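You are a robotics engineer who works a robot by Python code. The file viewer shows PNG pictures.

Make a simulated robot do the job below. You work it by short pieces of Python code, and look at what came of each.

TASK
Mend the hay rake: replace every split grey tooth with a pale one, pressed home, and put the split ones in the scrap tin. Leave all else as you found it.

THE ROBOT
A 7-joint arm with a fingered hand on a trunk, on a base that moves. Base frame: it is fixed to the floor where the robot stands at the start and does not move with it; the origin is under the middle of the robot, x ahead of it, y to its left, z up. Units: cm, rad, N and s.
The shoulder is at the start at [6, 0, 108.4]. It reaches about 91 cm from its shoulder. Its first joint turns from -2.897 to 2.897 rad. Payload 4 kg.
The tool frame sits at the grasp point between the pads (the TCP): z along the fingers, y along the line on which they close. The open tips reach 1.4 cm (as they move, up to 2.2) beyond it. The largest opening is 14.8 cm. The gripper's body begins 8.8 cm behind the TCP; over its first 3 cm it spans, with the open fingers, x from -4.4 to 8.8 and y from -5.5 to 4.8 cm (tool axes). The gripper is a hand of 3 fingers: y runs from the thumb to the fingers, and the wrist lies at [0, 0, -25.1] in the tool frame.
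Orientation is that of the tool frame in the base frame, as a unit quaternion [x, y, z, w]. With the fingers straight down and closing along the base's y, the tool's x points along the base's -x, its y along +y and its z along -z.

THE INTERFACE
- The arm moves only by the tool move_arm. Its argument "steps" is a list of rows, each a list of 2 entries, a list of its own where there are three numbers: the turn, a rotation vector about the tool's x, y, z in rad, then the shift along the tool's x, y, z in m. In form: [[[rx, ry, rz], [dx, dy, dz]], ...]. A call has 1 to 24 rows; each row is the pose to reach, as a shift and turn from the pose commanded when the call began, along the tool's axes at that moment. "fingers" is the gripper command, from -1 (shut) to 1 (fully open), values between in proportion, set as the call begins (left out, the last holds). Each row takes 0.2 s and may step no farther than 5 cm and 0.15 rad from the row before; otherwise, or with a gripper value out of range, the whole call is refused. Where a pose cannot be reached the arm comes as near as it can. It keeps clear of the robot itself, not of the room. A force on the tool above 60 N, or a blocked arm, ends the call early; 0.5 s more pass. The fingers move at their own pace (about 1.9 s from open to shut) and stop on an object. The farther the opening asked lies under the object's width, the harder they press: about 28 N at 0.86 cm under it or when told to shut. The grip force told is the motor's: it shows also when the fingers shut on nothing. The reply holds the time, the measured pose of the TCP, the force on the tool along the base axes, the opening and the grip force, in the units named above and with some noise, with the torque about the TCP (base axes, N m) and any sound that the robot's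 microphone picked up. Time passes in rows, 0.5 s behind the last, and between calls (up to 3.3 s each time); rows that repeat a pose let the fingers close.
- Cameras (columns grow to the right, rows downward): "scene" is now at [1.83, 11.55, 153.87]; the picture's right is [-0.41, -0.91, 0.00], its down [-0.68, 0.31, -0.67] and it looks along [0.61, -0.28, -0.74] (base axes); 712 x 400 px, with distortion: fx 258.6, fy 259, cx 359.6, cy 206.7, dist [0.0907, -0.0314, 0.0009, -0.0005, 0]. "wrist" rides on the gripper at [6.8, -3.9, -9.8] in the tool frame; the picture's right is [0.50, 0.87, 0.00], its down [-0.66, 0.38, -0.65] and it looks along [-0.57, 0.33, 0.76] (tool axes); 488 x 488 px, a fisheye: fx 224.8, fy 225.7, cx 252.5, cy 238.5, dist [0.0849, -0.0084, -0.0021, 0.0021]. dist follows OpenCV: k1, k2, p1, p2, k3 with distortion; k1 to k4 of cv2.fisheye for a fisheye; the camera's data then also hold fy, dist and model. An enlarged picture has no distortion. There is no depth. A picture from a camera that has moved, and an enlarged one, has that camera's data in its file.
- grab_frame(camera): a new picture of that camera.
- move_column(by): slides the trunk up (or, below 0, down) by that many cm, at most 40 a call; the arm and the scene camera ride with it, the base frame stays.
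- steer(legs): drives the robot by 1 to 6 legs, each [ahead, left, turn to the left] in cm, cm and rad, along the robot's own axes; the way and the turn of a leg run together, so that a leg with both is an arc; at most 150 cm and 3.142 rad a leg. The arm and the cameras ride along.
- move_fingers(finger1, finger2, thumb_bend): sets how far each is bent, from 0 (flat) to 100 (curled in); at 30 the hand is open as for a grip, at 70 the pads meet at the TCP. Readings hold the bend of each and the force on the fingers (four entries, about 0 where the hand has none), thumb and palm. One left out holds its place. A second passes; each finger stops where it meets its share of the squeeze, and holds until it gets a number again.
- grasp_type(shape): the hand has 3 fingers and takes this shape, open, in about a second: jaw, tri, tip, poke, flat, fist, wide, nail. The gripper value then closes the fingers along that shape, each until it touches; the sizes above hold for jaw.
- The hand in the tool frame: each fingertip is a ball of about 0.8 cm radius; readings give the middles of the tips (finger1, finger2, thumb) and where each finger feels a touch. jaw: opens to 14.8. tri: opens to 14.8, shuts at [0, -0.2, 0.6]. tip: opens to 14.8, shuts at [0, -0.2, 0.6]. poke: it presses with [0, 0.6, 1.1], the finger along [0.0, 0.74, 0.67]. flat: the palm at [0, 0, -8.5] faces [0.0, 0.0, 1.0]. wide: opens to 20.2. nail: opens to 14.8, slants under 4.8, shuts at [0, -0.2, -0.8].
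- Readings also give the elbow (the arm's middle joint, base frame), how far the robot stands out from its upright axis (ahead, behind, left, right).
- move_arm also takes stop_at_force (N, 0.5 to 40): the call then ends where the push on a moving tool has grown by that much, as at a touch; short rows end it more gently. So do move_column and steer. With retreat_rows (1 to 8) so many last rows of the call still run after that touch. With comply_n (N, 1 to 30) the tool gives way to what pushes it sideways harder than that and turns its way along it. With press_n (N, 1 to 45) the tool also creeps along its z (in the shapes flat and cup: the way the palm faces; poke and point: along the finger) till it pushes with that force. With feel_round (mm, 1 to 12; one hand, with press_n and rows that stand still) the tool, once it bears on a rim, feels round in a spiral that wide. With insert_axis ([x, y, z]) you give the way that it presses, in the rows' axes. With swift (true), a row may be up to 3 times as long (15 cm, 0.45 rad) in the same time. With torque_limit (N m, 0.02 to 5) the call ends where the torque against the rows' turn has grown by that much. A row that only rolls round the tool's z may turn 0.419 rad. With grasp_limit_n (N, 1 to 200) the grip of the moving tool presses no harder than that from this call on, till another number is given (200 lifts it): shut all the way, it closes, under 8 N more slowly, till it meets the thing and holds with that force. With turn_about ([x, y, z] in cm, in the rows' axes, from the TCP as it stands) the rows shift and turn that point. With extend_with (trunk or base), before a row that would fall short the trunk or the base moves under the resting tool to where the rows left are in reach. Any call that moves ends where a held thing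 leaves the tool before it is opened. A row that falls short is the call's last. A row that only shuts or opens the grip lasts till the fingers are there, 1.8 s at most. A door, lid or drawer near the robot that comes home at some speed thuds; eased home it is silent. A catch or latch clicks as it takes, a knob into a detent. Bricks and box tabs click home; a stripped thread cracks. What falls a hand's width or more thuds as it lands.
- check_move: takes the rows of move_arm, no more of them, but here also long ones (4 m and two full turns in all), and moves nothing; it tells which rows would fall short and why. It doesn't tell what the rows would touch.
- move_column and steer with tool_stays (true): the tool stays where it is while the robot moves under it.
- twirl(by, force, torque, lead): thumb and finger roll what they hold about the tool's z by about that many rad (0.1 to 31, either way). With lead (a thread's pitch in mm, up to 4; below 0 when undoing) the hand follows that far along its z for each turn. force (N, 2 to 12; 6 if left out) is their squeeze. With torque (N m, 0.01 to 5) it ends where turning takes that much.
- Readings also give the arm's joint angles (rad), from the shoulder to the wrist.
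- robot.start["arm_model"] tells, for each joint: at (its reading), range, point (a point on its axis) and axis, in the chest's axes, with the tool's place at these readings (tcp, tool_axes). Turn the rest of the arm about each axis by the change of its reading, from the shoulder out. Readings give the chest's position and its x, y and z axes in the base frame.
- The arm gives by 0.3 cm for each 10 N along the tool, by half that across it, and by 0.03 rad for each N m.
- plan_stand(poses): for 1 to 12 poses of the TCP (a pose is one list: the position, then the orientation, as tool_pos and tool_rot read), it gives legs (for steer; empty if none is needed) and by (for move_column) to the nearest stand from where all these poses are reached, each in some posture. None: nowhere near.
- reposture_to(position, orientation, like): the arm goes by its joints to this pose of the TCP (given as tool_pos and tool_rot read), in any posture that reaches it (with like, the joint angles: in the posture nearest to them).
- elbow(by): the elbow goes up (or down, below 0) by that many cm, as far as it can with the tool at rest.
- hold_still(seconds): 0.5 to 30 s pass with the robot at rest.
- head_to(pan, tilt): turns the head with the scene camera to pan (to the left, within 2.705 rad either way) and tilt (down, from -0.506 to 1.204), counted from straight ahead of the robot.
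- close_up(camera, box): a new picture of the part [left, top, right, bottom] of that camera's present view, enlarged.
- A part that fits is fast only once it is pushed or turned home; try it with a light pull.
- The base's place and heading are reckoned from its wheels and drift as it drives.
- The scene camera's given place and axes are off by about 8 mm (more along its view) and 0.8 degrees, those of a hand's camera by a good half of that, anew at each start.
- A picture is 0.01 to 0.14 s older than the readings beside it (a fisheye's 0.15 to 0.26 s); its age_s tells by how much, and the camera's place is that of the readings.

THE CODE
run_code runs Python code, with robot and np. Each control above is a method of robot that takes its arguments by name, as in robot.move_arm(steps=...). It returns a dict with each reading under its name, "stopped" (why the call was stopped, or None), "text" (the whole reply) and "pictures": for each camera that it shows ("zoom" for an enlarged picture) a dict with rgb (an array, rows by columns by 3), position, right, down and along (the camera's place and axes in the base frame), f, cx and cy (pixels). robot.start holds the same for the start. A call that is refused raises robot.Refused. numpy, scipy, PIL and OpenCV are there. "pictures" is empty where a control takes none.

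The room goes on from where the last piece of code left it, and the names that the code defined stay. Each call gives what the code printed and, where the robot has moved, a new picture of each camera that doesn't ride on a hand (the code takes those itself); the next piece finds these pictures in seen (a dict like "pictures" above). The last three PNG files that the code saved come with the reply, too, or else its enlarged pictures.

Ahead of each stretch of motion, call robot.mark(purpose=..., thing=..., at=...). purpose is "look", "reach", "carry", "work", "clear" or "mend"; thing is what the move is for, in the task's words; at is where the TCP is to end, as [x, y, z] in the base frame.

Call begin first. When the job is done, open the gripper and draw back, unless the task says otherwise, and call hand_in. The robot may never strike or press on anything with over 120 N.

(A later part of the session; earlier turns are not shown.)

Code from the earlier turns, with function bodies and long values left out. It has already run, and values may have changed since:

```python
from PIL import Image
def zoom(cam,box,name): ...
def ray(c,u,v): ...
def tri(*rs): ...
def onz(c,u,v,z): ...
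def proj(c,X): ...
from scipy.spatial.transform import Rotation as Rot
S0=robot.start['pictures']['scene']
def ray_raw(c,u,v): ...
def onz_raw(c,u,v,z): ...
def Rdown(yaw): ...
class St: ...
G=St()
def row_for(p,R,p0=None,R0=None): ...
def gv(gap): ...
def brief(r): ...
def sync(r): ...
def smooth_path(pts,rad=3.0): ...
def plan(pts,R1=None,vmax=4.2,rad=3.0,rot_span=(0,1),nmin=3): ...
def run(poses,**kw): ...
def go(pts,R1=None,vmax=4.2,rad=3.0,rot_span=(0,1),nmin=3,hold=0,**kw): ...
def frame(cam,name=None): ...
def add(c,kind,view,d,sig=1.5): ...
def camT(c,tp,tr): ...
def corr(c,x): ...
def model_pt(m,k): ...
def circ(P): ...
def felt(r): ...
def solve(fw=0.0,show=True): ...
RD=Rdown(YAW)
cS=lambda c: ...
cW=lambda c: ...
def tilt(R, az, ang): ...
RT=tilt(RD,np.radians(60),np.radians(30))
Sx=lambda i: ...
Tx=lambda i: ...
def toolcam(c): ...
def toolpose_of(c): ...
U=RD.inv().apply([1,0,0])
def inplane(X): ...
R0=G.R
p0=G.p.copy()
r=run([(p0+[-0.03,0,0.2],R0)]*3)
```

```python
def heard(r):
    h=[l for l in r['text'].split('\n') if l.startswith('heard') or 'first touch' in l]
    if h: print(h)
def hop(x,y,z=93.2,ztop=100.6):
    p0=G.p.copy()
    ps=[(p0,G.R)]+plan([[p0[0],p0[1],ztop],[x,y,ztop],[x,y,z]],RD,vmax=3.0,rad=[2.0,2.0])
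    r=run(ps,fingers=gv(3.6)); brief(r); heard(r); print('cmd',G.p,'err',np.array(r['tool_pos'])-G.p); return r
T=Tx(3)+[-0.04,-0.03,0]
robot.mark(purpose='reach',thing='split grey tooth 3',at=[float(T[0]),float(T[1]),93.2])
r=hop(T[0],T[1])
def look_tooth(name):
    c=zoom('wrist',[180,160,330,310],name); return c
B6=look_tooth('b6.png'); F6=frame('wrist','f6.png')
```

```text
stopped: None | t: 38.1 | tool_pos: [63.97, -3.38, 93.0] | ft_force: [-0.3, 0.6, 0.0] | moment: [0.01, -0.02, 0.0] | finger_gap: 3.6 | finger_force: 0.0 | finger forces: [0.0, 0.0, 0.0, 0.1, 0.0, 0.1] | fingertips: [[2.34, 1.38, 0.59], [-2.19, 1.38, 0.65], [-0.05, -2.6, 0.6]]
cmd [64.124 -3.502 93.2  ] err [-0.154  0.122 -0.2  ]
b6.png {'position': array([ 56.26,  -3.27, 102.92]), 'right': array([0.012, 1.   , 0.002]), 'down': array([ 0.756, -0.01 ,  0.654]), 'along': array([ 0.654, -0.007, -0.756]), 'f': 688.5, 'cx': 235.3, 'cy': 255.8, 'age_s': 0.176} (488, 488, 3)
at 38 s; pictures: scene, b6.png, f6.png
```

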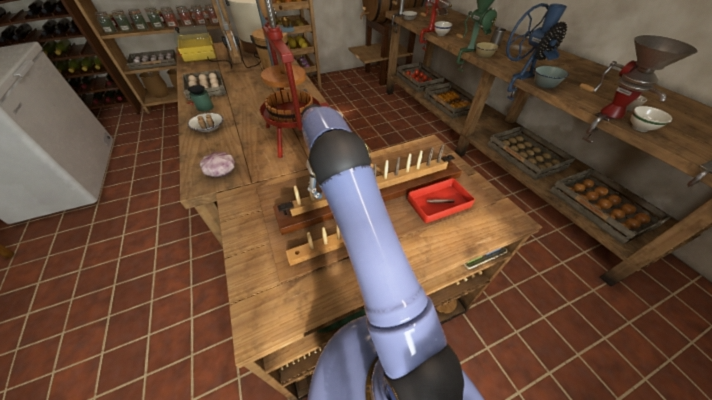

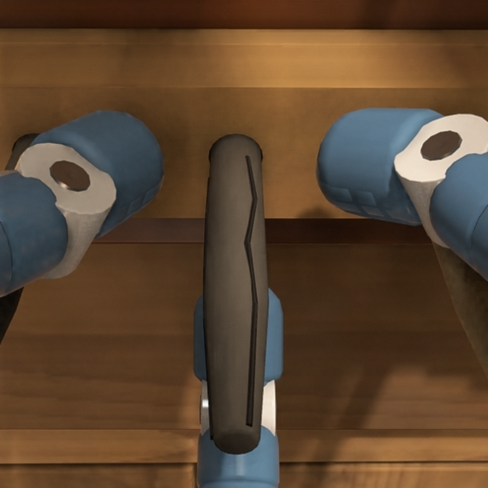

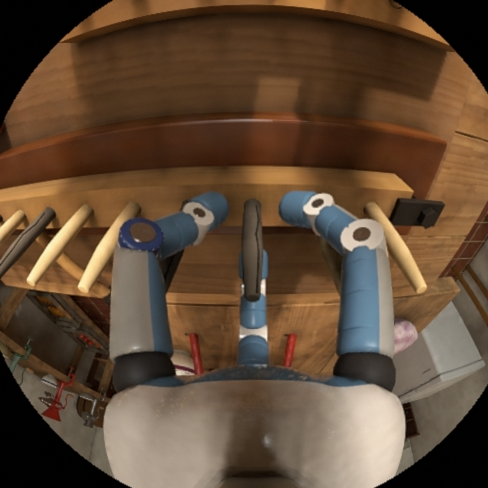

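```python
HOLE={}
def grip():
    r=run([(G.p,G.R)],fingers=-1); brief(r); print('touch',r.get('touch'))
    c1,R1=circ(r['fingertips']); X=felt(r)
    return r,X,float(np.linalg.norm(c1)),R1
def pull(k):
    robot.mark(purpose='reach',thing=f'split grey tooth {k}',at=[float(v) for v in G.p])
    r,X,off,R1=grip()
    assert off<0.4 and 0.9<R1<1.35,'grip not even'
    HOLE[k]=dict(felt=X,tool=np.array(r['tool_pos']),cmd=G.p.copy(),pic=robot.close_up(camera='wrist',box=[180,160,330,310])['pictures']['zoom'])
    p0=G.p.copy()
    robot.mark(purpose='work',thing=f'split grey tooth {k}',at=[float(v) for v in p0+[0,0,3.3]])
    r=run([(p0+[0,0,d],RD) for d in (0.3,0.75,1.25,1.75,2.25,2.8,3.3)],stop_at_force=38); brief(r); heard(r)
    HOLE[k]['pic2']=zoom('wrist',[180,140,330,290],f'pull{k}.png')
    assert r['stopped'] is None and r['finger_gap']>0.3 and 'pop' in r['text'],'check the pull'
def to_tin(k,tgt,dy=0):
    p0=G.p.copy(); tgt=np.array(tgt,float)
    mid=np.array([51.5,tgt[1]+(p0[1]-tgt[1])*0.3,100])
    ps=plan([[p0[0]-0.5,p0[1],101.4],mid,[tgt[0]+0.2,tgt[1]+1,95],tgt],RT,rad=[2.5,8,4],rot_span=(0.25,0.92))
    ck=robot.check_move(steps=[row_for(p,R) for p,R in ps]); assert 'every row' in ck['text'],ck['text']
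    robot.mark(purpose='carry',thing=f'split grey tooth {k} to the scrap tin',at=[float(v) for v in tgt])
    r=run(ps); brief(r); heard(r)
    assert r['stopped'] is None and r['finger_gap']>0.3
    robot.mark(purpose='clear',thing=f'split grey tooth {k} in the scrap tin',at=[float(v) for v in tgt])
    r=run([(G.p,RT)],fingers=gv(3.6)); brief(r); heard(r)
    frame('wrist',f'tin{k}.png')
pull(3)
to_tin(3,[48.6,-43.2,89.3])
```

```text
stopped: None | t: 40.0 | tool_pos: [63.92, -3.4, 92.97] | ft_force: [-3.2, 0.5, 0.2] | moment: [0.0, 0.0, 0.03] | finger_gap: 0.78 | finger_force: 22.1 | finger forces: [17.4, 16.6, 0.0, 0.0, 19.2, 0.0] | fingertips: [[0.74, 0.54, 0.59], [-1.03, 0.7, 0.51], [-0.06, -0.97, 0.5]]
touch [[0.29, 0.37, 0.55], [-0.64, 0.42, 0.49], [-0.13, -0.57, 0.57]]
tips circle [-0.195  0.068] 1.05 -> [64.123 -3.44  92.97 ]
touch circle [-0.195  0.023] 0.6 -> [64.1   -3.479 92.97 ]
stopped: None | t: 41.9 | tool_pos: [64.24, -3.52, 96.38] | ft_force: [0.2, 0.1, -0.6] | moment: [0.03, 0.05, -0.01] | finger_gap: 0.8 | finger_force: 28.0 | finger forces: [23.9, 26.3, 0.0, 0.1, 27.2, 0.0] | fingertips: [[0.7, 0.54, 0.52], [-0.98, 0.58, 0.49], [-0.06, -0.97, 0.5]]
['heard: pop']
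pull3.png {'position': array([ 56.34,  -3.34, 106.27]), 'right': array([0.011, 1.   , 0.003]), 'down': array([ 0.756, -0.01 ,  0.655]), 'along': array([ 0.655, -0.005, -0.756]), 'f': 675.3, 'cx': 235.1, 'cy': 323.1, 'age_s': 0.178} (488, 488, 3)
stopped: None | t: 45.6 | tool_pos: [48.31, -42.99, 89.14] | ft_force: [-0.4, 0.0, -0.3] | moment: [-0.03, 0.01, 0.0] | finger_gap: 0.79 | finger_force: 28.2 | finger forces: [21.6, 27.6, 0.0, 0.1, 29.0, 0.1] | fingertips: [[0.64, 0.45, 0.49], [-1.1, 0.56, 0.49], [-0.06, -0.97, 0.5]]
stopped: None | t: 46.9 | tool_pos: [48.33, -42.96, 89.17] | ft_force: [0.3, 0.3, 0.4] | moment: [0.04, -0.01, -0.03] | finger_gap: 3.61 | finger_force: 0.0 | finger forces: [0.0, 0.0, 0.0, 0.0, 0.0, 0.0] | fingertips: [[2.16, 1.29, 0.55], [-2.32, 1.33, 0.66], [-0.04, -2.59, 0.56]]
at 47 s; pictures: scene, pull3.png, tin3.png
```

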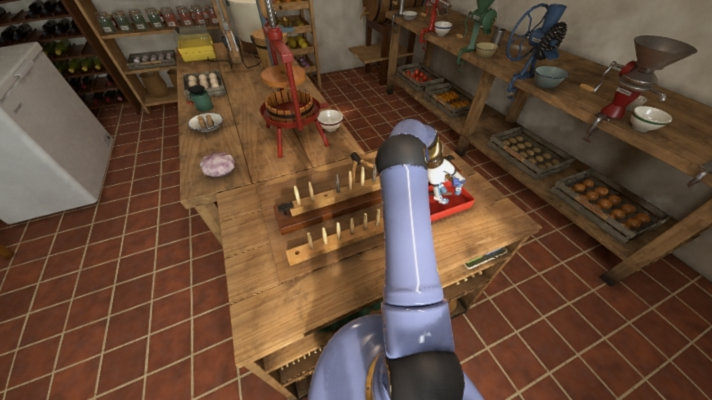

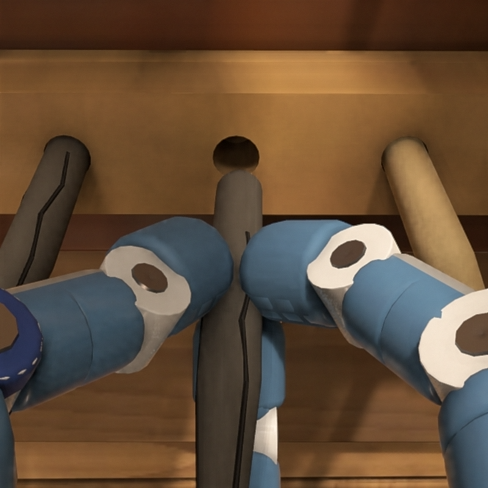

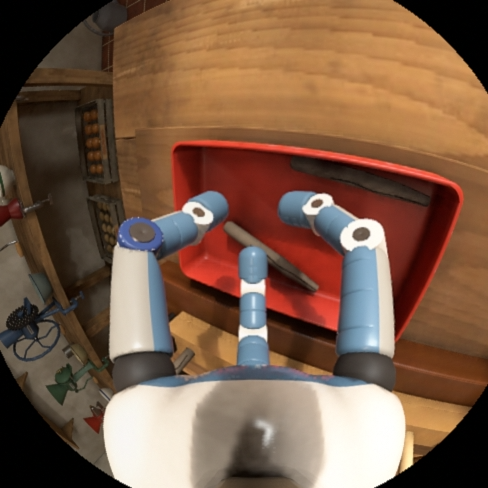

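```python
def fetch(i,k,S):
    robot.mark(purpose='reach',thing=f'pale tooth for hole {k}',at=[float(S[0]),float(S[1]),88.75])
    p0=G.p.copy()
    ps=plan([[p0[0]+0.5,p0[1]+2,98],[S[0],S[1],98.0],[S[0],S[1],88.75]],RD,rad=[6,2.5],rot_span=(0.08,0.62))
    ck=robot.check_move(steps=[row_for(p,R) for p,R in ps]); assert 'every row' in ck['text'],ck['text']
    r=run(ps); brief(r); heard(r); print('err',np.array(r['tool_pos'])-G.p)
    assert r['stopped'] is None
    c=robot.close_up(camera='wrist',box=[180,160,330,310])['pictures']['zoom']; G.pre=c
    Image.fromarray(c['rgb']).save(f'pre{k}.png')
    r,X,off,R1=grip()
    assert off<0.35 and 0.9<R1<1.35,'grip not even'
def to_hole(k,xy):
    p0=G.p.copy(); x,y=xy
    robot.mark(purpose='carry',thing=f'pale tooth to hole {k}',at=[float(x),float(y),95.5])
    ps=plan([p0+[0,0,9.6],[x-5.5,y,98.6],[x,y,97.4],[x,y,95.5]],RD,vmax=3.6,rad=[3,2.5,1.0])
    ck=robot.check_move(steps=[row_for(p,R) for p,R in ps]); assert 'every row' in ck['text'],ck['text']
    r=run(ps); brief(r); heard(r); print('err',np.array(r['tool_pos'])-G.p)
    G.e1=zoom('wrist',[180,160,330,310],f'over{k}.png'); G.e2=zoom('wrist',[225,165,285,225],f'foot{k}.png')
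fetch(2,3,Sx(2)+[-0.02,-0.05,0])
to_hole(3,(64.2,-3.45))
```

```text
stopped: None | t: 51.5 | tool_pos: [48.73, 7.0, 88.58] | ft_force: [0.2, -0.3, 0.8] | moment: [0.0, 0.01, -0.02] | finger_gap: 3.6 | finger_force: 0.0 | finger forces: [0.0, 0.0, 0.0, 0.0, 0.0, 0.1] | fingertips: [[2.16, 1.29, 0.55], [-2.32, 1.33, 0.66], [-0.04, -2.59, 0.56]]
err [-0.02   0.166 -0.17 ]
stopped: None | t: 53.4 | tool_pos: [48.75, 7.0, 88.57] | ft_force: [0.7, -0.6, -0.3] | moment: [-0.01, -0.02, 0.02] | finger_gap: 0.76 | finger_force: 28.3 | finger forces: [25.5, 25.6, 0.1, 0.0, 25.7, 0.1] | fingertips: [[1.05, 0.51, 0.51], [-1.0, 0.43, 0.43], [-0.03, -0.89, 0.52]]
touch [[0.46, 0.45, 0.47], [-0.58, 0.41, 0.52], [0.04, -0.36, 0.52]]
tips circle [0.037 0.175] 1.07 -> [48.807  7.17  88.57 ]
touch circle [-0.051  0.201] 0.57 -> [48.896  7.147 88.569]
stopped: None | t: 56.2 | tool_pos: [64.28, -3.37, 95.12] | ft_force: [-0.1, 0.6, -0.9] | moment: [0.0, 0.0, 0.03] | finger_gap: 0.8 | finger_force: 27.4 | finger forces: [26.7, 26.8, 0.0, 0.1, 23.6, 0.0] | fingertips: [[1.05, 0.51, 0.51], [-1.0, 0.43, 0.43], [-0.04, -0.89, 0.35]]
err [ 0.08  0.08 -0.38]
over3.png {'position': array([ 56.31,  -3.28, 105.19]), 'right': array([0.009, 1.   , 0.001]), 'down': array([ 0.758, -0.007,  0.652]), 'along': array([ 0.652, -0.005, -0.758]), 'f': 688.5, 'cx': 235.3, 'cy': 255.8, 'age_s': 0.168} (488, 488, 3)
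foot3.png {'position': array([ 56.31,  -3.28, 105.19]), 'right': array([0.009, 1.   , 0.001]), 'down': array([ 0.758, -0.007,  0.652]), 'along': array([ 0.652, -0.005, -0.758]), 'f': 1767.4, 'cx': 223.4, 'cy': 593.9, 'age_s': 0.168} (488, 488, 3)
at 56 s; pictures: scene, pre3.png, over3.png, foot3.png
```

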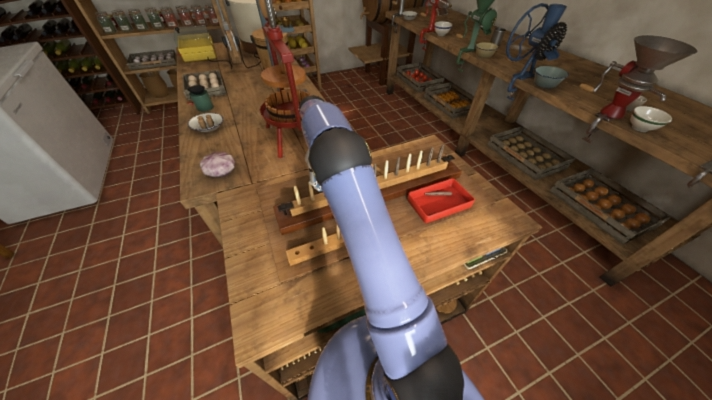

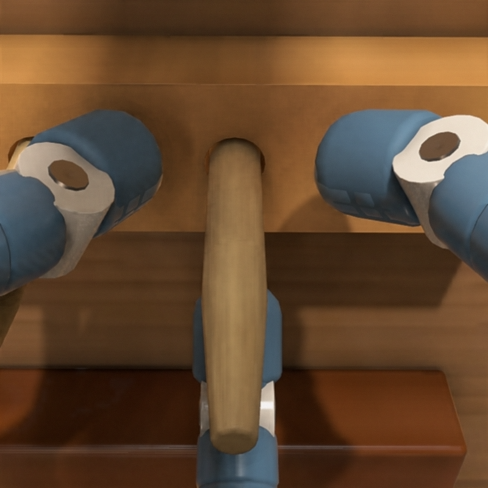

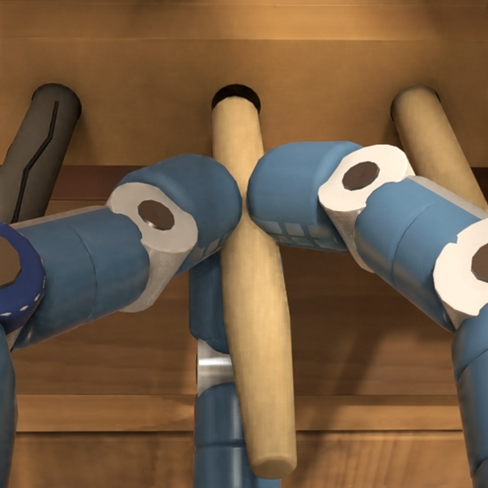

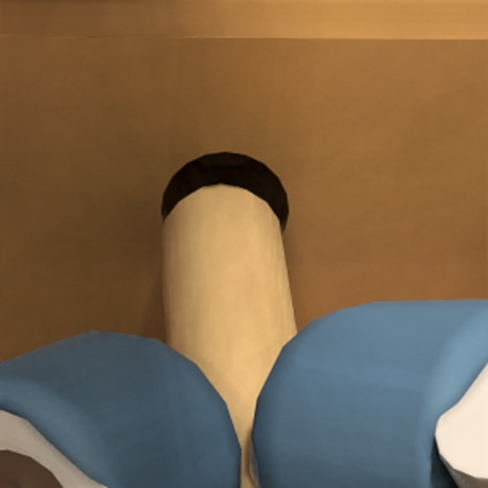

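```python
def tooth_in_hand(tip_uv,foot_u,foot_edge_v,ztip,L=9.15):
    tip=onz(toolcam(G.e1),*tip_uv,ztip)
    zf=ztip+L
    e=onz(toolcam(G.e2),foot_u,foot_edge_v,zf)
    foot=e+U*0.57
    ax=foot-tip; ax/=np.linalg.norm(ax)
    print('tip',inplane(tip),'foot',inplane(foot),'at grip',inplane(tip+ax*(0.5-ztip)/ax[2]),'lean deg',np.degrees(np.arccos(ax[2])))
    return tip,foot,ax
tip,foot,ax=tooth_in_hand((273,466),222,183,-4.31)
print('pre tip',inplane(onz(toolcam(G.pre),235,438,-4.31)),'pre base',inplane(onz(toolcam(G.pre),236,162,3.18)))
print('touch',inplane(np.array([*circ(G.last['touch'])[0],0])),'tips',inplane(np.array([*circ(G.last['fingertips'])[0],0])))
print('hole',onz(cW(G.e2),225,207,89.71),'tool',toolpose_of(G.e2)[0]); print(HOLE[3]['felt'],onz(cW(HOLE[3]['pic2']),236,156,89.71))
```

```text
tip [ 0.743  0.478 -4.31 ] foot [-0.156 -0.088  4.84 ] at grip [0.27  0.181 0.5  ] lean deg 6.618914152070859
pre tip [-0.01  -0.098 -4.31 ] pre base [ 0.078 -0.071  3.18 ]
touch [0.129 0.155 0.   ] tips [0.058 0.169 0.   ]
hole [64.072 -3.404 89.71 ] tool [64.118 -3.344 95.366]
[64.123 -3.44  92.97 ] [64.175 -3.45  89.71 ]
at 56 s; pictures: none, as the robot has not moved
```

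```python
def align(tip,foot,dxy,dz,nmin=3):
    ax=(foot-tip)/np.linalg.norm(foot-tip)
    aw=G.R.apply(ax); v=np.cross(aw,[0,0,-1]); dR=Rot.from_rotvec(v/np.linalg.norm(v)*np.arcsin(np.linalg.norm(v)))
    R1=dR*G.R; fw=G.p+G.R.apply(foot)+[dxy[0],dxy[1],dz]
    p1=fw-R1.apply(foot)
    r=go([p1],R1,nmin=nmin); G.ax=ax
    return r
def press(k,ax=None):
    robot.mark(purpose='work',thing=f'pale tooth into hole {k}',at=[float(G.p[0]),float(G.p[1]),93.1])
    ax=G.R.inv().apply([0,0,-1])
    r=run([(G.p,G.R)]*8,press_n=25,feel_round=3,insert_axis=[float(a) for a in ax]); brief(r); heard(r); print(r.get('mean force'))
    G.e4=zoom('wrist',[180,160,330,310],f'in{k}.png'); return r
tip2=tip-U*0.15+[0,0,-0.1]; foot2=foot-U*0.05+[0,0,-0.1]
r=align(tip2,foot2,(0.1,0.02),-0.25)
G.e3=zoom('wrist',[225,165,285,225],'al3.png')
r=press(3)
```

```text
stopped: None | t: 57.3 | tool_pos: [63.85, -3.74, 94.96] | ft_force: [-0.2, -0.2, 0.0] | moment: [0.04, 0.03, -0.01] | finger_gap: 0.8 | finger_force: 28.3 | finger forces: [27.4, 27.7, 0.1, 0.1, 22.9, 0.0] | fingertips: [[1.05, 0.51, 0.51], [-1.0, 0.43, 0.43], [-0.04, -0.89, 0.35]]
al3.png {'position': array([ 55.31,  -4.19, 104.08]), 'right': array([0.007, 0.998, 0.065]), 'down': array([ 0.699, -0.051,  0.713]), 'along': array([ 0.715,  0.04 , -0.698]), 'f': 1767.4, 'cx': 223.4, 'cy': 593.9, 'age_s': 0.18} (488, 488, 3)
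stopped: stopped in row 8: it sank and bears again, or is held from two sides; the commanded pose is now the measured one | t: 60.5 | tool_pos: [63.98, -3.7, 92.64] | ft_force: [-1.3, -0.1, 4.0] | moment: [0.03, 0.04, 0.01] | finger_gap: 0.89 | finger_force: 28.2 | finger forces: [27.4, 27.1, 0.0, 0.0, 27.4, 0.0] | fingertips: [[1.05, 0.51, 0.51], [-1.0, 0.43, 0.43], [-0.04, -0.89, 0.35]]
['the tool went since the first touch: [0.07, -0.07, -0.03]', 'heard: snap']
[-0.35, -0.24, 3.68]
in3.png {'position': array([ 55.33,  -4.24, 101.97]), 'right': array([0.007, 0.998, 0.069]), 'down': array([ 0.7  , -0.054,  0.712]), 'along': array([ 0.714,  0.043, -0.699]), 'f': 688.5, 'cx': 235.3, 'cy': 255.8, 'age_s': 0.185} (488, 488, 3)
at 60 s; pictures: scene, al3.png, in3.png
```

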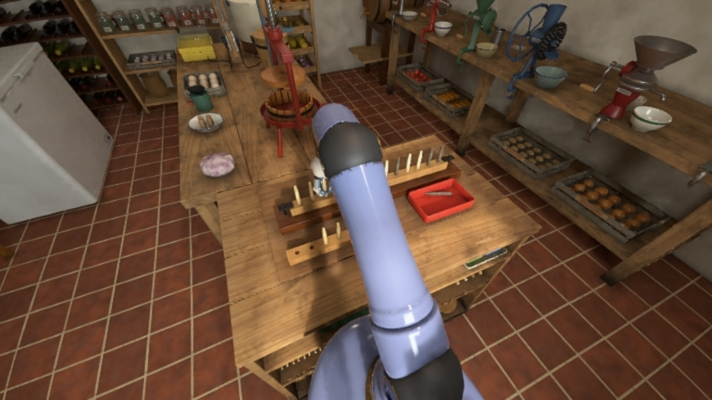

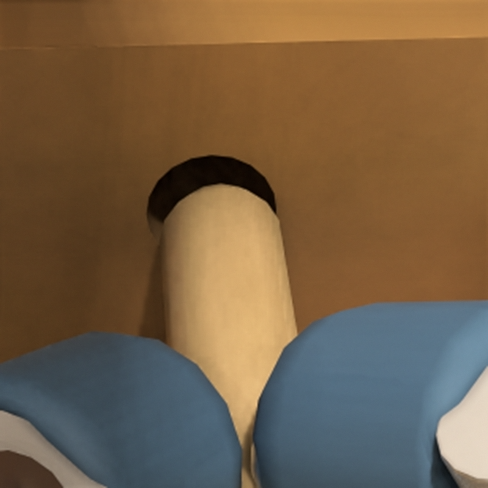

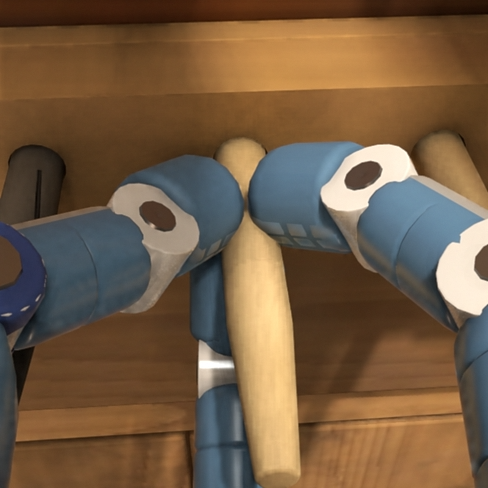

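```python
def hop(x,y,z=93.3,ztop=100.8):
    p0=G.p.copy()
    ps=[(p0,G.R)]+plan([[p0[0],p0[1],ztop],[x,y,ztop],[x,y,z]],RD,vmax=3.0,rad=[2.0,2.0],rot_span=(0.1,0.5))
    r=run(ps,fingers=gv(3.6)); brief(r); heard(r); print('cmd',G.p,'err',np.array(r['tool_pos'])-G.p); return r
def where_tooth(c,base_uv,tip_uv):
    tp,_=toolpose_of(c)
    b=onz(cW(c),*base_uv,89.71); t=onz(cW(c),*tip_uv,97.35)
    print('tool',tp,'base',b,'tip',t,'base-tool',(b-tp)[:2],'tip-tool',(t-tp)[:2])
T=Tx(4)+[0.0,-0.03,0]
robot.mark(purpose='reach',thing='split grey tooth 4',at=[float(T[0]),float(T[1]),93.3])
r=hop(T[0],T[1])
B7=look_tooth('b7.png'); F7=frame('wrist','f7.png')
```

```text
stopped: None | t: 64.1 | tool_pos: [64.1, -8.24, 93.52] | ft_force: [0.5, 0.5, -1.3] | moment: [0.0, -0.03, 0.0] | finger_gap: 3.61 | finger_force: 0.0 | finger forces: [0.0, 0.0, 0.1, 0.1, 0.1, 0.0] | fingertips: [[2.17, 1.32, 0.61], [-2.22, 1.21, 0.6], [-0.06, -2.63, 0.59]]
cmd [64.107 -8.112 93.3  ] err [-0.007 -0.128  0.22 ]
b7.png {'position': array([ 56.19,  -8.25, 103.34]), 'right': array([0.013, 1.   , 0.006]), 'down': array([ 0.757, -0.013,  0.653]), 'along': array([ 0.653, -0.004, -0.757]), 'f': 688.5, 'cx': 235.3, 'cy': 255.8, 'age_s': 0.184} (488, 488, 3)
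at 64 s; pictures: scene, b7.png, f7.png
```

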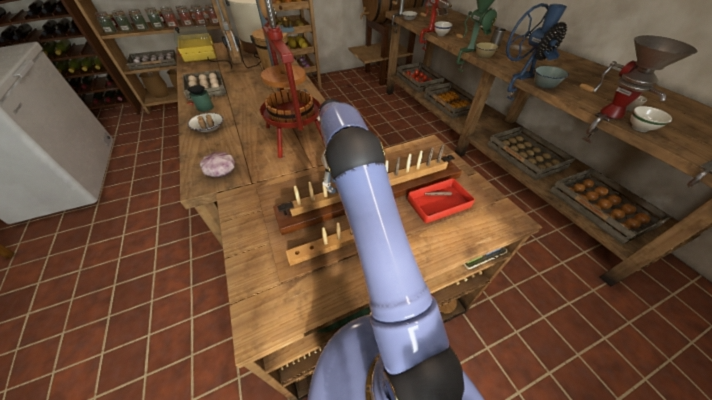

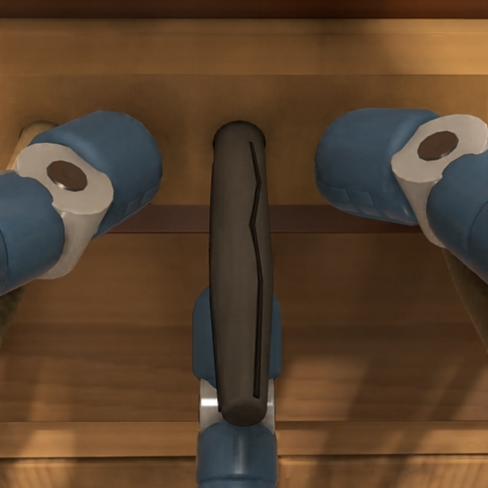

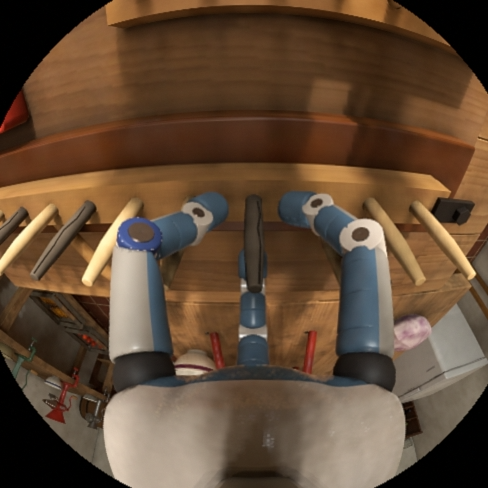

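```python
where_tooth(B7,(239,143),(243,411))
pull(4)
to_tin(4,[48.4,-44.5,89.3])
fetch(3,4,Sx(3)+[0.03,0.03,0])
G.post=look_tooth('post4.png')
```

```text
tool [64.011 -8.299 93.526] base [63.968 -8.275 89.71 ] tip [64.015 -8.298 97.35 ] base-tool [-0.043  0.025] tip-tool [0.004 0.001]
stopped: None | t: 66.4 | tool_pos: [64.1, -8.13, 93.46] | ft_force: [-1.7, 0.4, -2.1] | moment: [0.04, 0.06, 0.01] | finger_gap: 0.64 | finger_force: 19.2 | finger forces: [18.9, 17.5, 0.0, 0.0, 18.1, 0.1] | fingertips: [[1.02, 0.56, 0.62], [-0.97, 0.54, 0.65], [0.0, -0.94, 0.55]]
touch [[0.58, 0.29, 0.59], [-0.54, 0.3, 0.66], [-0.05, -0.51, 0.5]]
tips circle [0.029 0.137] 1.08 -> [64.145 -7.997 93.461]
touch circle [0.018 0.084] 0.6 -> [64.128 -8.048 93.46 ]
stopped: None | t: 68.8 | tool_pos: [64.21, -8.08, 96.62] | ft_force: [-0.7, -0.2, -0.3] | moment: [-0.02, -0.02, 0.0] | finger_gap: 0.7 | finger_force: 19.1 | finger forces: [20.3, 18.8, 0.0, 0.0, 18.6, 0.0] | fingertips: [[1.02, 0.56, 0.62], [-0.97, 0.54, 0.65], [0.0, -0.94, 0.55]]
['heard: pop']
pull4.png {'position': array([ 56.3 ,  -8.01, 106.45]), 'right': array([0.013, 1.   , 0.005]), 'down': array([ 0.758, -0.013,  0.652]), 'along': array([ 0.652, -0.004, -0.758]), 'f': 675.3, 'cx': 235.1, 'cy': 323.1, 'age_s': 0.183} (488, 488, 3)
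stopped: None | t: 72.1 | tool_pos: [48.21, -44.39, 89.24] | ft_force: [-0.3, 0.1, -1.0] | moment: [0.01, -0.02, -0.02] | finger_gap: 0.72 | finger_force: 28.5 | finger forces: [27.4, 24.2, 0.0, 0.0, 24.6, 0.0] | fingertips: [[1.02, 0.56, 0.62], [-0.91, 0.52, 0.52], [-0.02, -0.91, 0.48]]
stopped: None | t: 73.5 | tool_pos: [48.21, -44.35, 89.27] | ft_force: [0.1, -0.2, 0.0] | moment: [0.0, 0.0, -0.02] | finger_gap: 3.47 | finger_force: 0.0 | finger forces: [0.0, 0.1, 0.0, 0.0, 0.0, 0.0] | fingertips: [[2.32, 1.23, 0.56], [-2.18, 1.26, 0.57], [0.07, -2.61, 0.59]]
stopped: None | t: 77.5 | tool_pos: [48.62, 2.41, 88.96] | ft_force: [0.5, -0.9, -0.8] | moment: [-0.01, 0.0, -0.01] | finger_gap: 3.51 | finger_force: 0.1 | finger forces: [0.0, 0.0, 0.0, 0.0, 0.0, 0.0] | fingertips: [[2.32, 1.23, 0.56], [-2.18, 1.26, 0.57], [0.07, -2.61, 0.59]]
err [-0.12  -0.003  0.21 ]
stopped: None | t: 79.0 | tool_pos: [48.65, 2.37, 88.93] | ft_force: [-0.5, -2.3, -0.1] | moment: [-0.06, 0.02, 0.03] | finger_gap: 0.51 | finger_force: 27.8 | finger forces: [24.0, 19.1, 0.0, 0.0, 20.9, 0.0] | fingertips: [[1.22, 0.69, 0.52], [-0.93, 0.26, 0.44], [-0.02, -0.76, 0.56]]
touch [[0.79, 0.55, 0.46], [-0.41, 0.3, 0.55], [0.07, -0.12, 0.5]]
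tips circle [0.174 0.329] 1.11 -> [48.668  2.742 88.931]
touch circle [0.177 0.487] 0.62 -> [48.746  2.879 88.931]
Traceback (most recent call last):
  File "code35", line 4, in <module>
    fetch(3,4,Sx(3)+[0.03,0.03,0])
    ~~~~~^^^^^^^^^^^^^^^^^^^^^^^^^
  File "code31", line 11, in fetch
    assert off<0.35 and 0.9<R1<1.35,'grip not even'
           ^^^^^^^^^^^^^^^^^^^^^^^^
AssertionError: grip not even
at 79 s; pictures: scene, pull4.png, tin4.png, pre4.png
```

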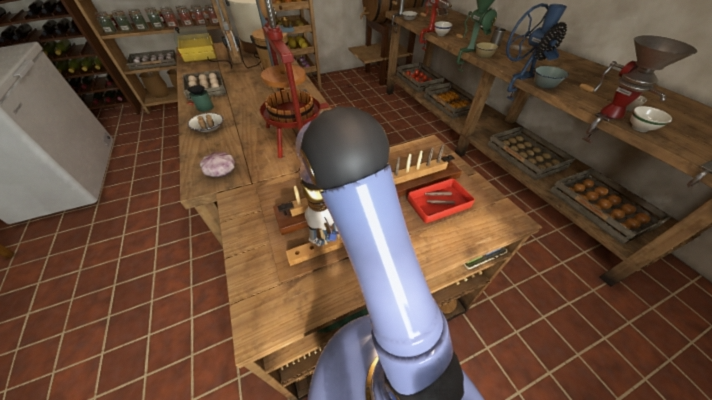

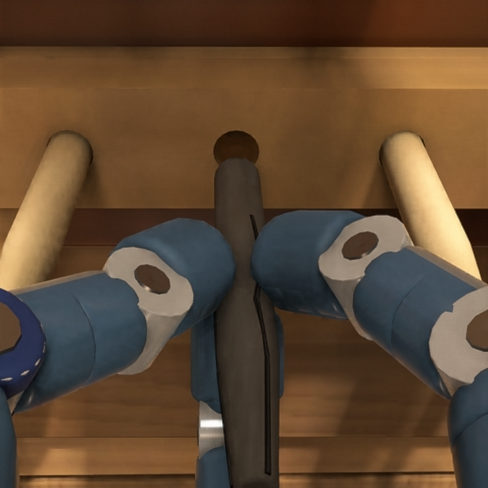

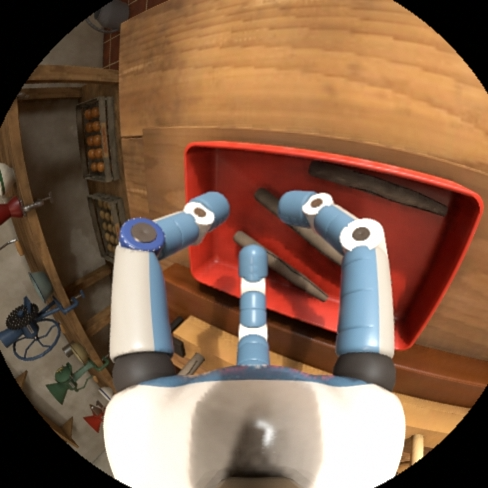

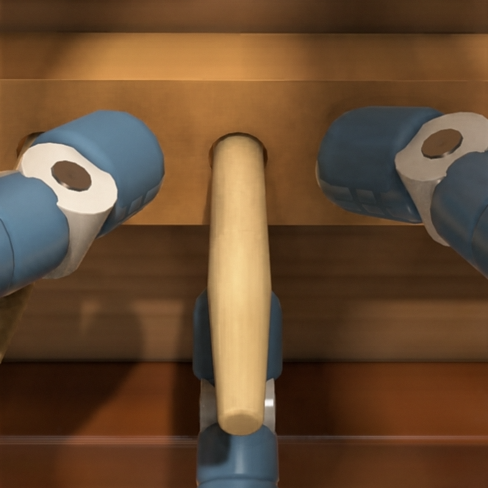

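```python
G.post=look_tooth('post4.png'); print(G.last['text'])
```

```text
post4.png {'position': array([40.68,  2.28, 98.91]), 'right': array([0.011, 1.   , 0.002]), 'down': array([ 0.757, -0.009,  0.653]), 'along': array([ 0.653, -0.006, -0.758]), 'f': 688.5, 'cx': 235.3, 'cy': 255.8, 'age_s': 0.161} (488, 488, 3)
t: 79.0
tool_pos: [48.65, 2.37, 88.93]
tool_rot: [0.264, 0.964, 0.001, -0.002]
ft_force: [-0.5, -2.3, -0.1]
mean force: [-0.11, -0.15, 0.2]
moment: [-0.06, 0.02, 0.03]
finger_gap: 0.51
finger_force: 27.8
shape: jaw
bend: [67.0, 70.0, 69.0]
finger forces: [24.0, 19.1, 0.0, 0.0, 20.9, 0.0]
fingertips: [[1.22, 0.69, 0.52], [-0.93, 0.26, 0.44], [-0.02, -0.76, 0.56]]
touch: [[0.79, 0.55, 0.46], [-0.41, 0.3, 0.55], [0.07, -0.12, 0.5]]
joint angles: [-0.22, 0.497, -0.206, 1.953, 0.155, 0.707, -1.117]
elbow: [24.85, 3.19, 136.53]
joints allow a turn about the tool's z of: [4.887, -2.967]
trunk travel left (down, up): [-51.9, 7.1]
robot x, y, heading: [0.26, -0.07, -0.003]
stands out: [53.9, 28.5, 30.9, 26.1]
chest position: [0.14, -0.03, 108.53]
chest axes: [[1.0, -0.0001, -0.0002], [0.0001, 1.0, 0.0], [0.0002, 0.0, 1.0]]
head pan, tilt: [-0.424, 0.834]
at 79 s; pictures: post4.png
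```

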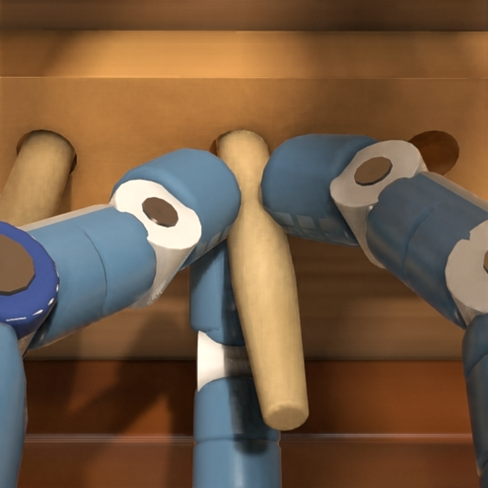

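```python
robot.mark(purpose='mend',thing='pale tooth for hole 4',at=[float(v) for v in G.p])
r=run([(G.p,G.R)],fingers=gv(0.7)); brief(r); print(r.get('touch')); felt(r)
G.post=look_tooth('post4.png')
```

```text
stopped: None | t: 79.7 | tool_pos: [48.54, 2.21, 89.01] | ft_force: [-0.5, -2.3, 0.0] | moment: [-0.02, -0.02, 0.0] | finger_gap: 0.64 | finger_force: 0.1 | finger forces: [0.6, 1.6, 0.1, 0.0, 0.1, 0.1] | fingertips: [[1.12, 0.47, 0.59], [-1.28, 0.06, 0.57], [-0.01, -1.0, 0.63]]
[[0.43, 0.57, 0.6], [-0.73, 0.41, 0.53], None]
tips circle [-0.072  0.217] 1.22 -> [48.712  2.36  89.01 ]
post4.png {'position': array([40.71,  2.41, 98.96]), 'right': array([0.01 , 1.   , 0.004]), 'down': array([ 0.757, -0.01 ,  0.653]), 'along': array([ 0.653, -0.004, -0.757]), 'f': 688.5, 'cx': 235.3, 'cy': 255.8, 'age_s': 0.192} (488, 488, 3)
at 80 s; pictures: scene, post4.png
```

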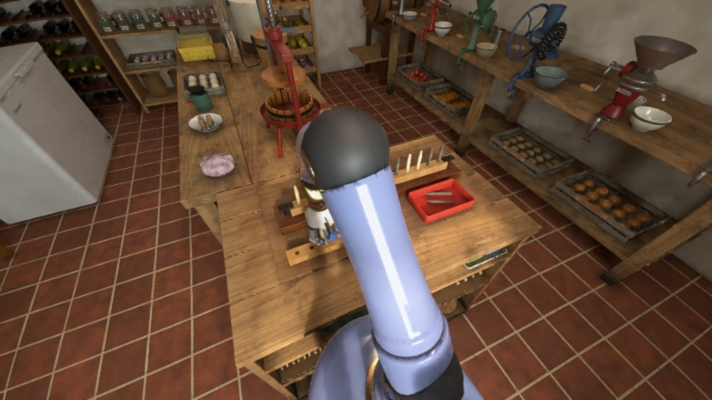

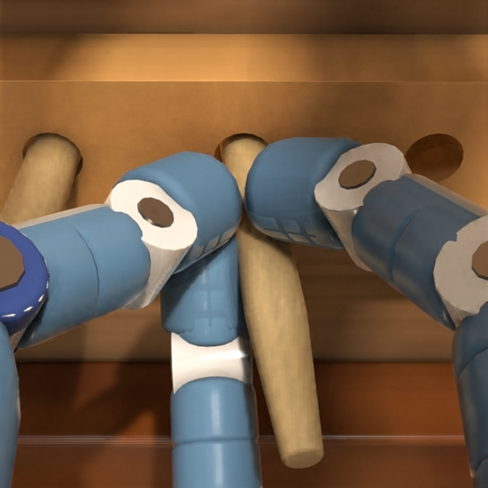

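```python
r=run([(G.p,G.R)],fingers=gv(3.2)); brief(r); print(r.get('touch')); heard(r)
G.post=look_tooth('post4.png')
```

```text
stopped: None | t: 80.7 | tool_pos: [48.42, 2.32, 88.97] | ft_force: [-1.0, 0.4, 1.1] | moment: [-0.04, -0.02, -0.01] | finger_gap: 3.29 | finger_force: 0.1 | finger forces: [0.1, 0.0, 0.0, 0.1, 0.0, 0.0] | fingertips: [[2.13, 1.28, 0.62], [-2.13, 1.24, 0.57], [-0.06, -2.34, 0.63]]
None
post4.png {'position': array([40.79,  2.53, 98.88]), 'right': array([0.011, 1.   , 0.003]), 'down': array([ 0.756, -0.01 ,  0.654]), 'along': array([ 0.654, -0.004, -0.756]), 'f': 688.5, 'cx': 235.3, 'cy': 255.8, 'age_s': 0.17} (488, 488, 3)
at 81 s; pictures: scene, post4.png
```

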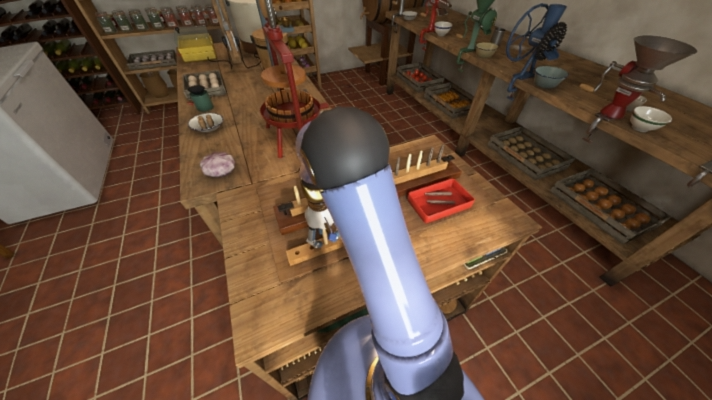

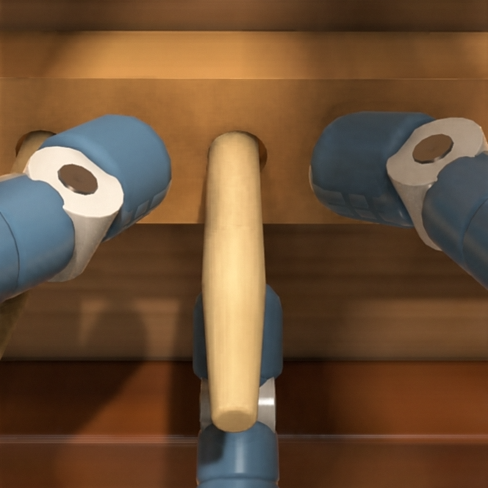

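```python
def grip(limit=200):
    r=run([(G.p,G.R)],fingers=-1,grasp_limit_n=limit); brief(r); print('touch',r.get('touch'))
    c1,R1=circ(r['fingertips']); X=felt(r)
    return r,X,float(np.linalg.norm(c1)),R1
print(inplane(onz(toolcam(G.post),235,417,-3.93)),inplane(onz(toolcam(G.post),235,155,3.55)))
r=run([(G.p+[0.06,0.03,-0.12],RD),(G.p+[0.1,0.05,-0.25],RD)]); brief(r)
r,X,off,R1=grip(7.5)
G.post=look_tooth('post4.png')
```

```text
[ 0.002 -0.098 -3.93 ] [ 0.126 -0.095  3.55 ]
stopped: None | t: 81.4 | tool_pos: [48.67, 2.48, 88.7] | ft_force: [-0.2, -0.4, -0.3] | moment: [-0.01, 0.02, 0.0] | finger_gap: 3.23 | finger_force: 0.1 | finger forces: [0.0, 0.0, 0.1, 0.1, 0.0, 0.0] | fingertips: [[2.13, 1.28, 0.62], [-2.13, 1.24, 0.57], [-0.06, -2.34, 0.63]]
stopped: None | t: 83.1 | tool_pos: [48.66, 2.48, 88.71] | ft_force: [0.5, 0.8, -0.7] | moment: [0.03, 0.01, -0.03] | finger_gap: 1.0 | finger_force: 7.1 | finger forces: [7.1, 6.8, 0.0, 0.0, 6.7, 0.0] | fingertips: [[1.15, 0.57, 0.51], [-0.98, 0.48, 0.56], [0.03, -1.09, 0.5]]
touch [[0.73, 0.36, 0.54], [-0.5, 0.27, 0.58], [0.01, -0.57, 0.51]]
tips circle [0.104 0.068] 1.16 -> [48.605  2.591 88.711]
touch circle [0.132 0.079] 0.66 -> [48.586  2.615 88.711]
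post4.png {'position': array([40.96,  2.46, 98.41]), 'right': array([0.011, 1.   , 0.004]), 'down': array([ 0.757, -0.011,  0.654]), 'along': array([ 0.654, -0.004, -0.757]), 'f': 688.5, 'cx': 235.3, 'cy': 255.8, 'age_s': 0.193} (488, 488, 3)
at 83 s; pictures: scene, post4.png
```

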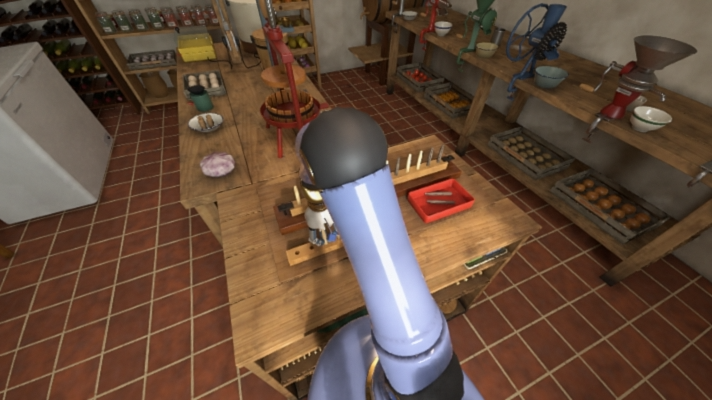

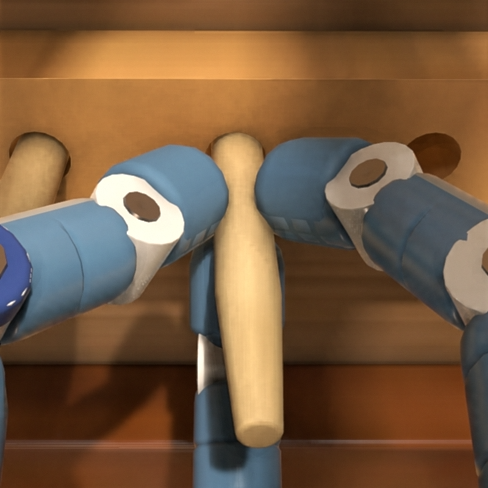

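```python
print(onz(cW(HOLE[4]['pic2']),236,151,89.71))
to_hole(4,(64.2,-8.03))
```

```text
[64.008 -8.09  89.71 ]
stopped: None | t: 86.0 | tool_pos: [64.32, -8.03, 95.57] | ft_force: [0.1, 0.0, -0.3] | moment: [0.02, 0.02, -0.02] | finger_gap: 0.92 | finger_force: 7.2 | finger forces: [7.0, 6.0, 0.0, 0.0, 6.0, 0.0] | fingertips: [[1.15, 0.57, 0.51], [-0.98, 0.48, 0.56], [0.03, -1.09, 0.5]]
err [0.12 0.   0.07]
over4.png {'position': array([ 56.4 ,  -8.01, 105.31]), 'right': array([0.012, 1.   , 0.005]), 'down': array([ 0.757, -0.012,  0.653]), 'along': array([ 0.653, -0.004, -0.758]), 'f': 688.5, 'cx': 235.3, 'cy': 255.8, 'age_s': 0.179} (488, 488, 3)
foot4.png {'position': array([ 56.4 ,  -8.01, 105.31]), 'right': array([0.012, 1.   , 0.005]), 'down': array([ 0.757, -0.012,  0.653]), 'along': array([ 0.653, -0.004, -0.758]), 'f': 1767.4, 'cx': 223.4, 'cy': 593.9, 'age_s': 0.179} (488, 488, 3)
at 86 s; pictures: scene, over4.png, foot4.png
```

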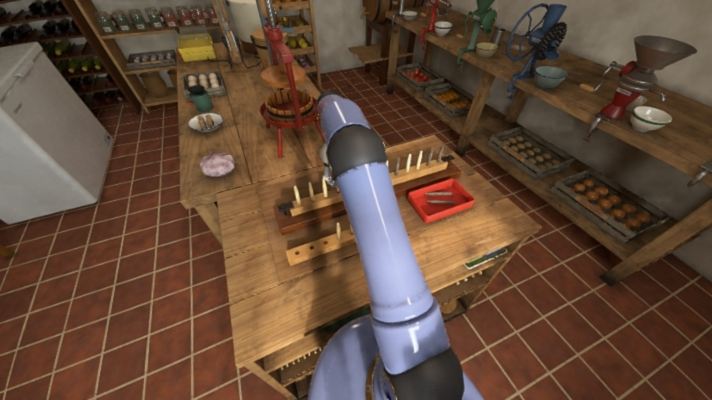

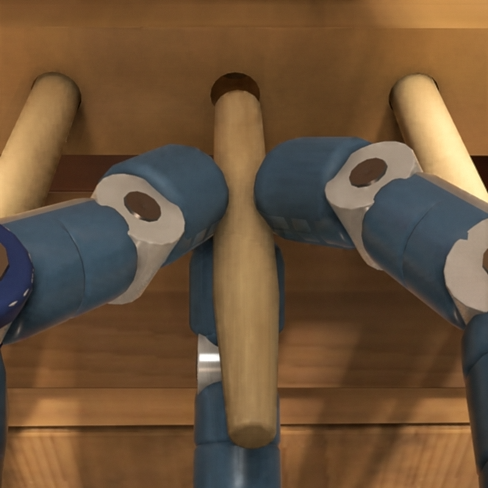

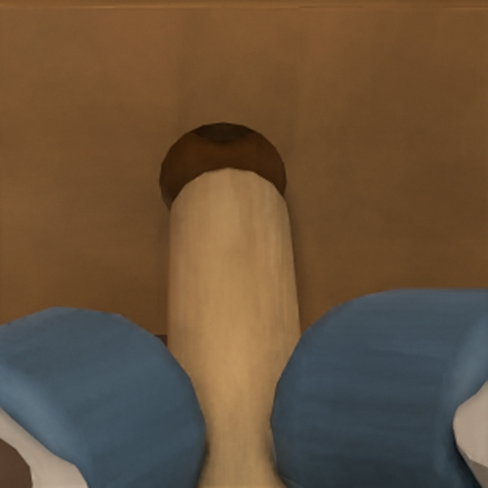

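```python
tip,foot,ax=tooth_in_hand((252,433),228,168,-4.2)
tp,Rm=toolpose_of(G.e2)
hole=onz(cW(G.e2),223,177,89.71); fw=tp+Rm.apply(foot)
print('hole',hole,'foot',fw,'tool',tp,G.last['tool_pos'])
```

```text
tip [ 0.028  0.154 -4.2  ] foot [-0.252 -0.03   4.95 ] at grip [-0.116  0.059  0.5  ] lean deg 2.0963382037093803
hole [63.917 -8.122 89.71 ] foot [63.958 -8.072 90.545] tool [64.219 -8.065 95.495] [64.32, -8.03, 95.57]
at 86 s; pictures: none, as the robot has not moved
```

```python
r=press(4)
```

```text
stopped: stopped in row 8: it sank and bears again, or is held from two sides; the commanded pose is now the measured one | t: 92.2 | tool_pos: [64.34, -8.24, 91.3] | ft_force: [-2.5, 0.0, 5.8] | moment: [0.0, 0.06, 0.03] | finger_gap: 1.09 | finger_force: 7.7 | finger forces: [8.3, 6.8, 0.0, 0.0, 6.7, 0.0] | fingertips: [[1.25, 0.56, 0.53], [-0.78, 0.43, 0.58], [0.03, -1.09, 0.5]]
['the tool went since the first touch: [0.0, -0.21, -3.81]', 'heard: snap']
[-0.2, -0.31, 6.28]
in4.png {'position': array([ 56.34,  -8.19, 101.18]), 'right': array([0.01 , 1.   , 0.007]), 'down': array([ 0.754, -0.012,  0.657]), 'along': array([ 0.657, -0.001, -0.754]), 'f': 688.5, 'cx': 235.3, 'cy': 255.8, 'age_s': 0.173} (488, 488, 3)
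at 92 s; pictures: scene, in4.png
```

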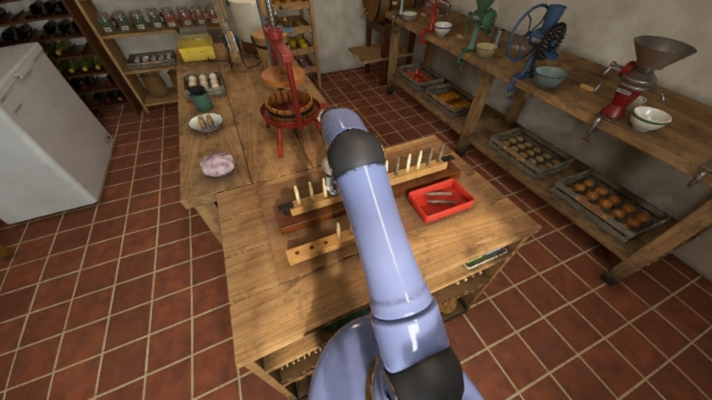

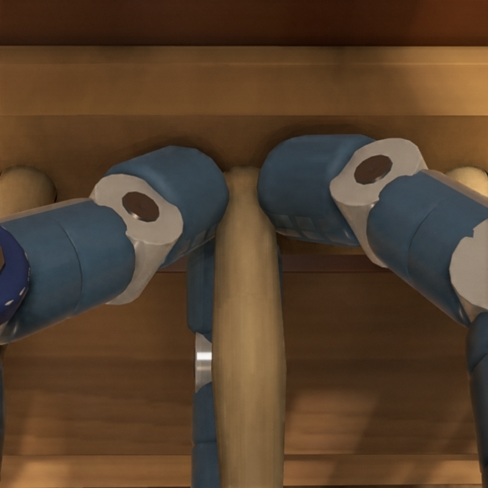

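```python
robot.mark(purpose='clear',thing='pale tooth in hole 4',at=[64.1,-8.2,102.5])
p0=G.p.copy()
ps=[(p0,G.R)]+plan([[p0[0]-0.1,p0[1],97],[63.8,-8.2,102.5]],RD,vmax=3.0,rad=2)
r=run(ps,fingers=gv(3.6),grasp_limit_n=200); brief(r); heard(r); print(np.array(r['tool_pos'])-G.p)
K1=zoom('wrist',[110,110,400,260],'k1.png')
for i in (2,3,4,5,6): print(i,proj(cW(K1),model_pt(G.m,('Tb',i))),proj(cW(K1),Tx(i)*[1,1,0]+[0,0,97.38]))
print([onz_raw(S0,*p,0) for p in [(605,283),(470,307),(600,380),(500,180)]])
```

```text
stopped: None | t: 95.8 | tool_pos: [63.86, -8.33, 102.19] | ft_force: [0.8, 0.4, 0.0] | moment: [0.0, 0.02, 0.03] | finger_gap: 3.55 | finger_force: 0.0 | finger forces: [0.0, 0.0, 0.1, 0.0, 0.1, 0.1] | fingertips: [[2.27, 1.29, 0.62], [-2.22, 1.27, 0.56], [0.03, -2.61, 0.62]]
[ 0.06 -0.13 -0.31]
k1.png {'position': array([ 55.95,  -8.23, 112.06]), 'right': array([ 0.011,  1.   , -0.001]), 'down': array([ 0.76 , -0.007,  0.65 ]), 'along': array([ 0.65 , -0.007, -0.76 ]), 'f': 305.4, 'cx': 238.5, 'cy': 335.7, 'age_s': 0.176} (488, 488, 3)
2 [364.445 230.341] [406.838 283.022]
3 [303.669 230.215] [325.659 282.88 ]
4 [242.847 230.089] [244.398 282.737]
5 [181.979 229.962] [163.055 282.595]
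6 [121.065 229.835] [ 81.63  282.452]
[array([  10.606, -156.088,    0.   ]), array([ 30.494, -72.1  ,  -0.   ]), array([ -21.089, -105.112,    0.   ]), array([ 107.183, -169.172,    0.   ])]
at 96 s; pictures: scene, k1.png
```

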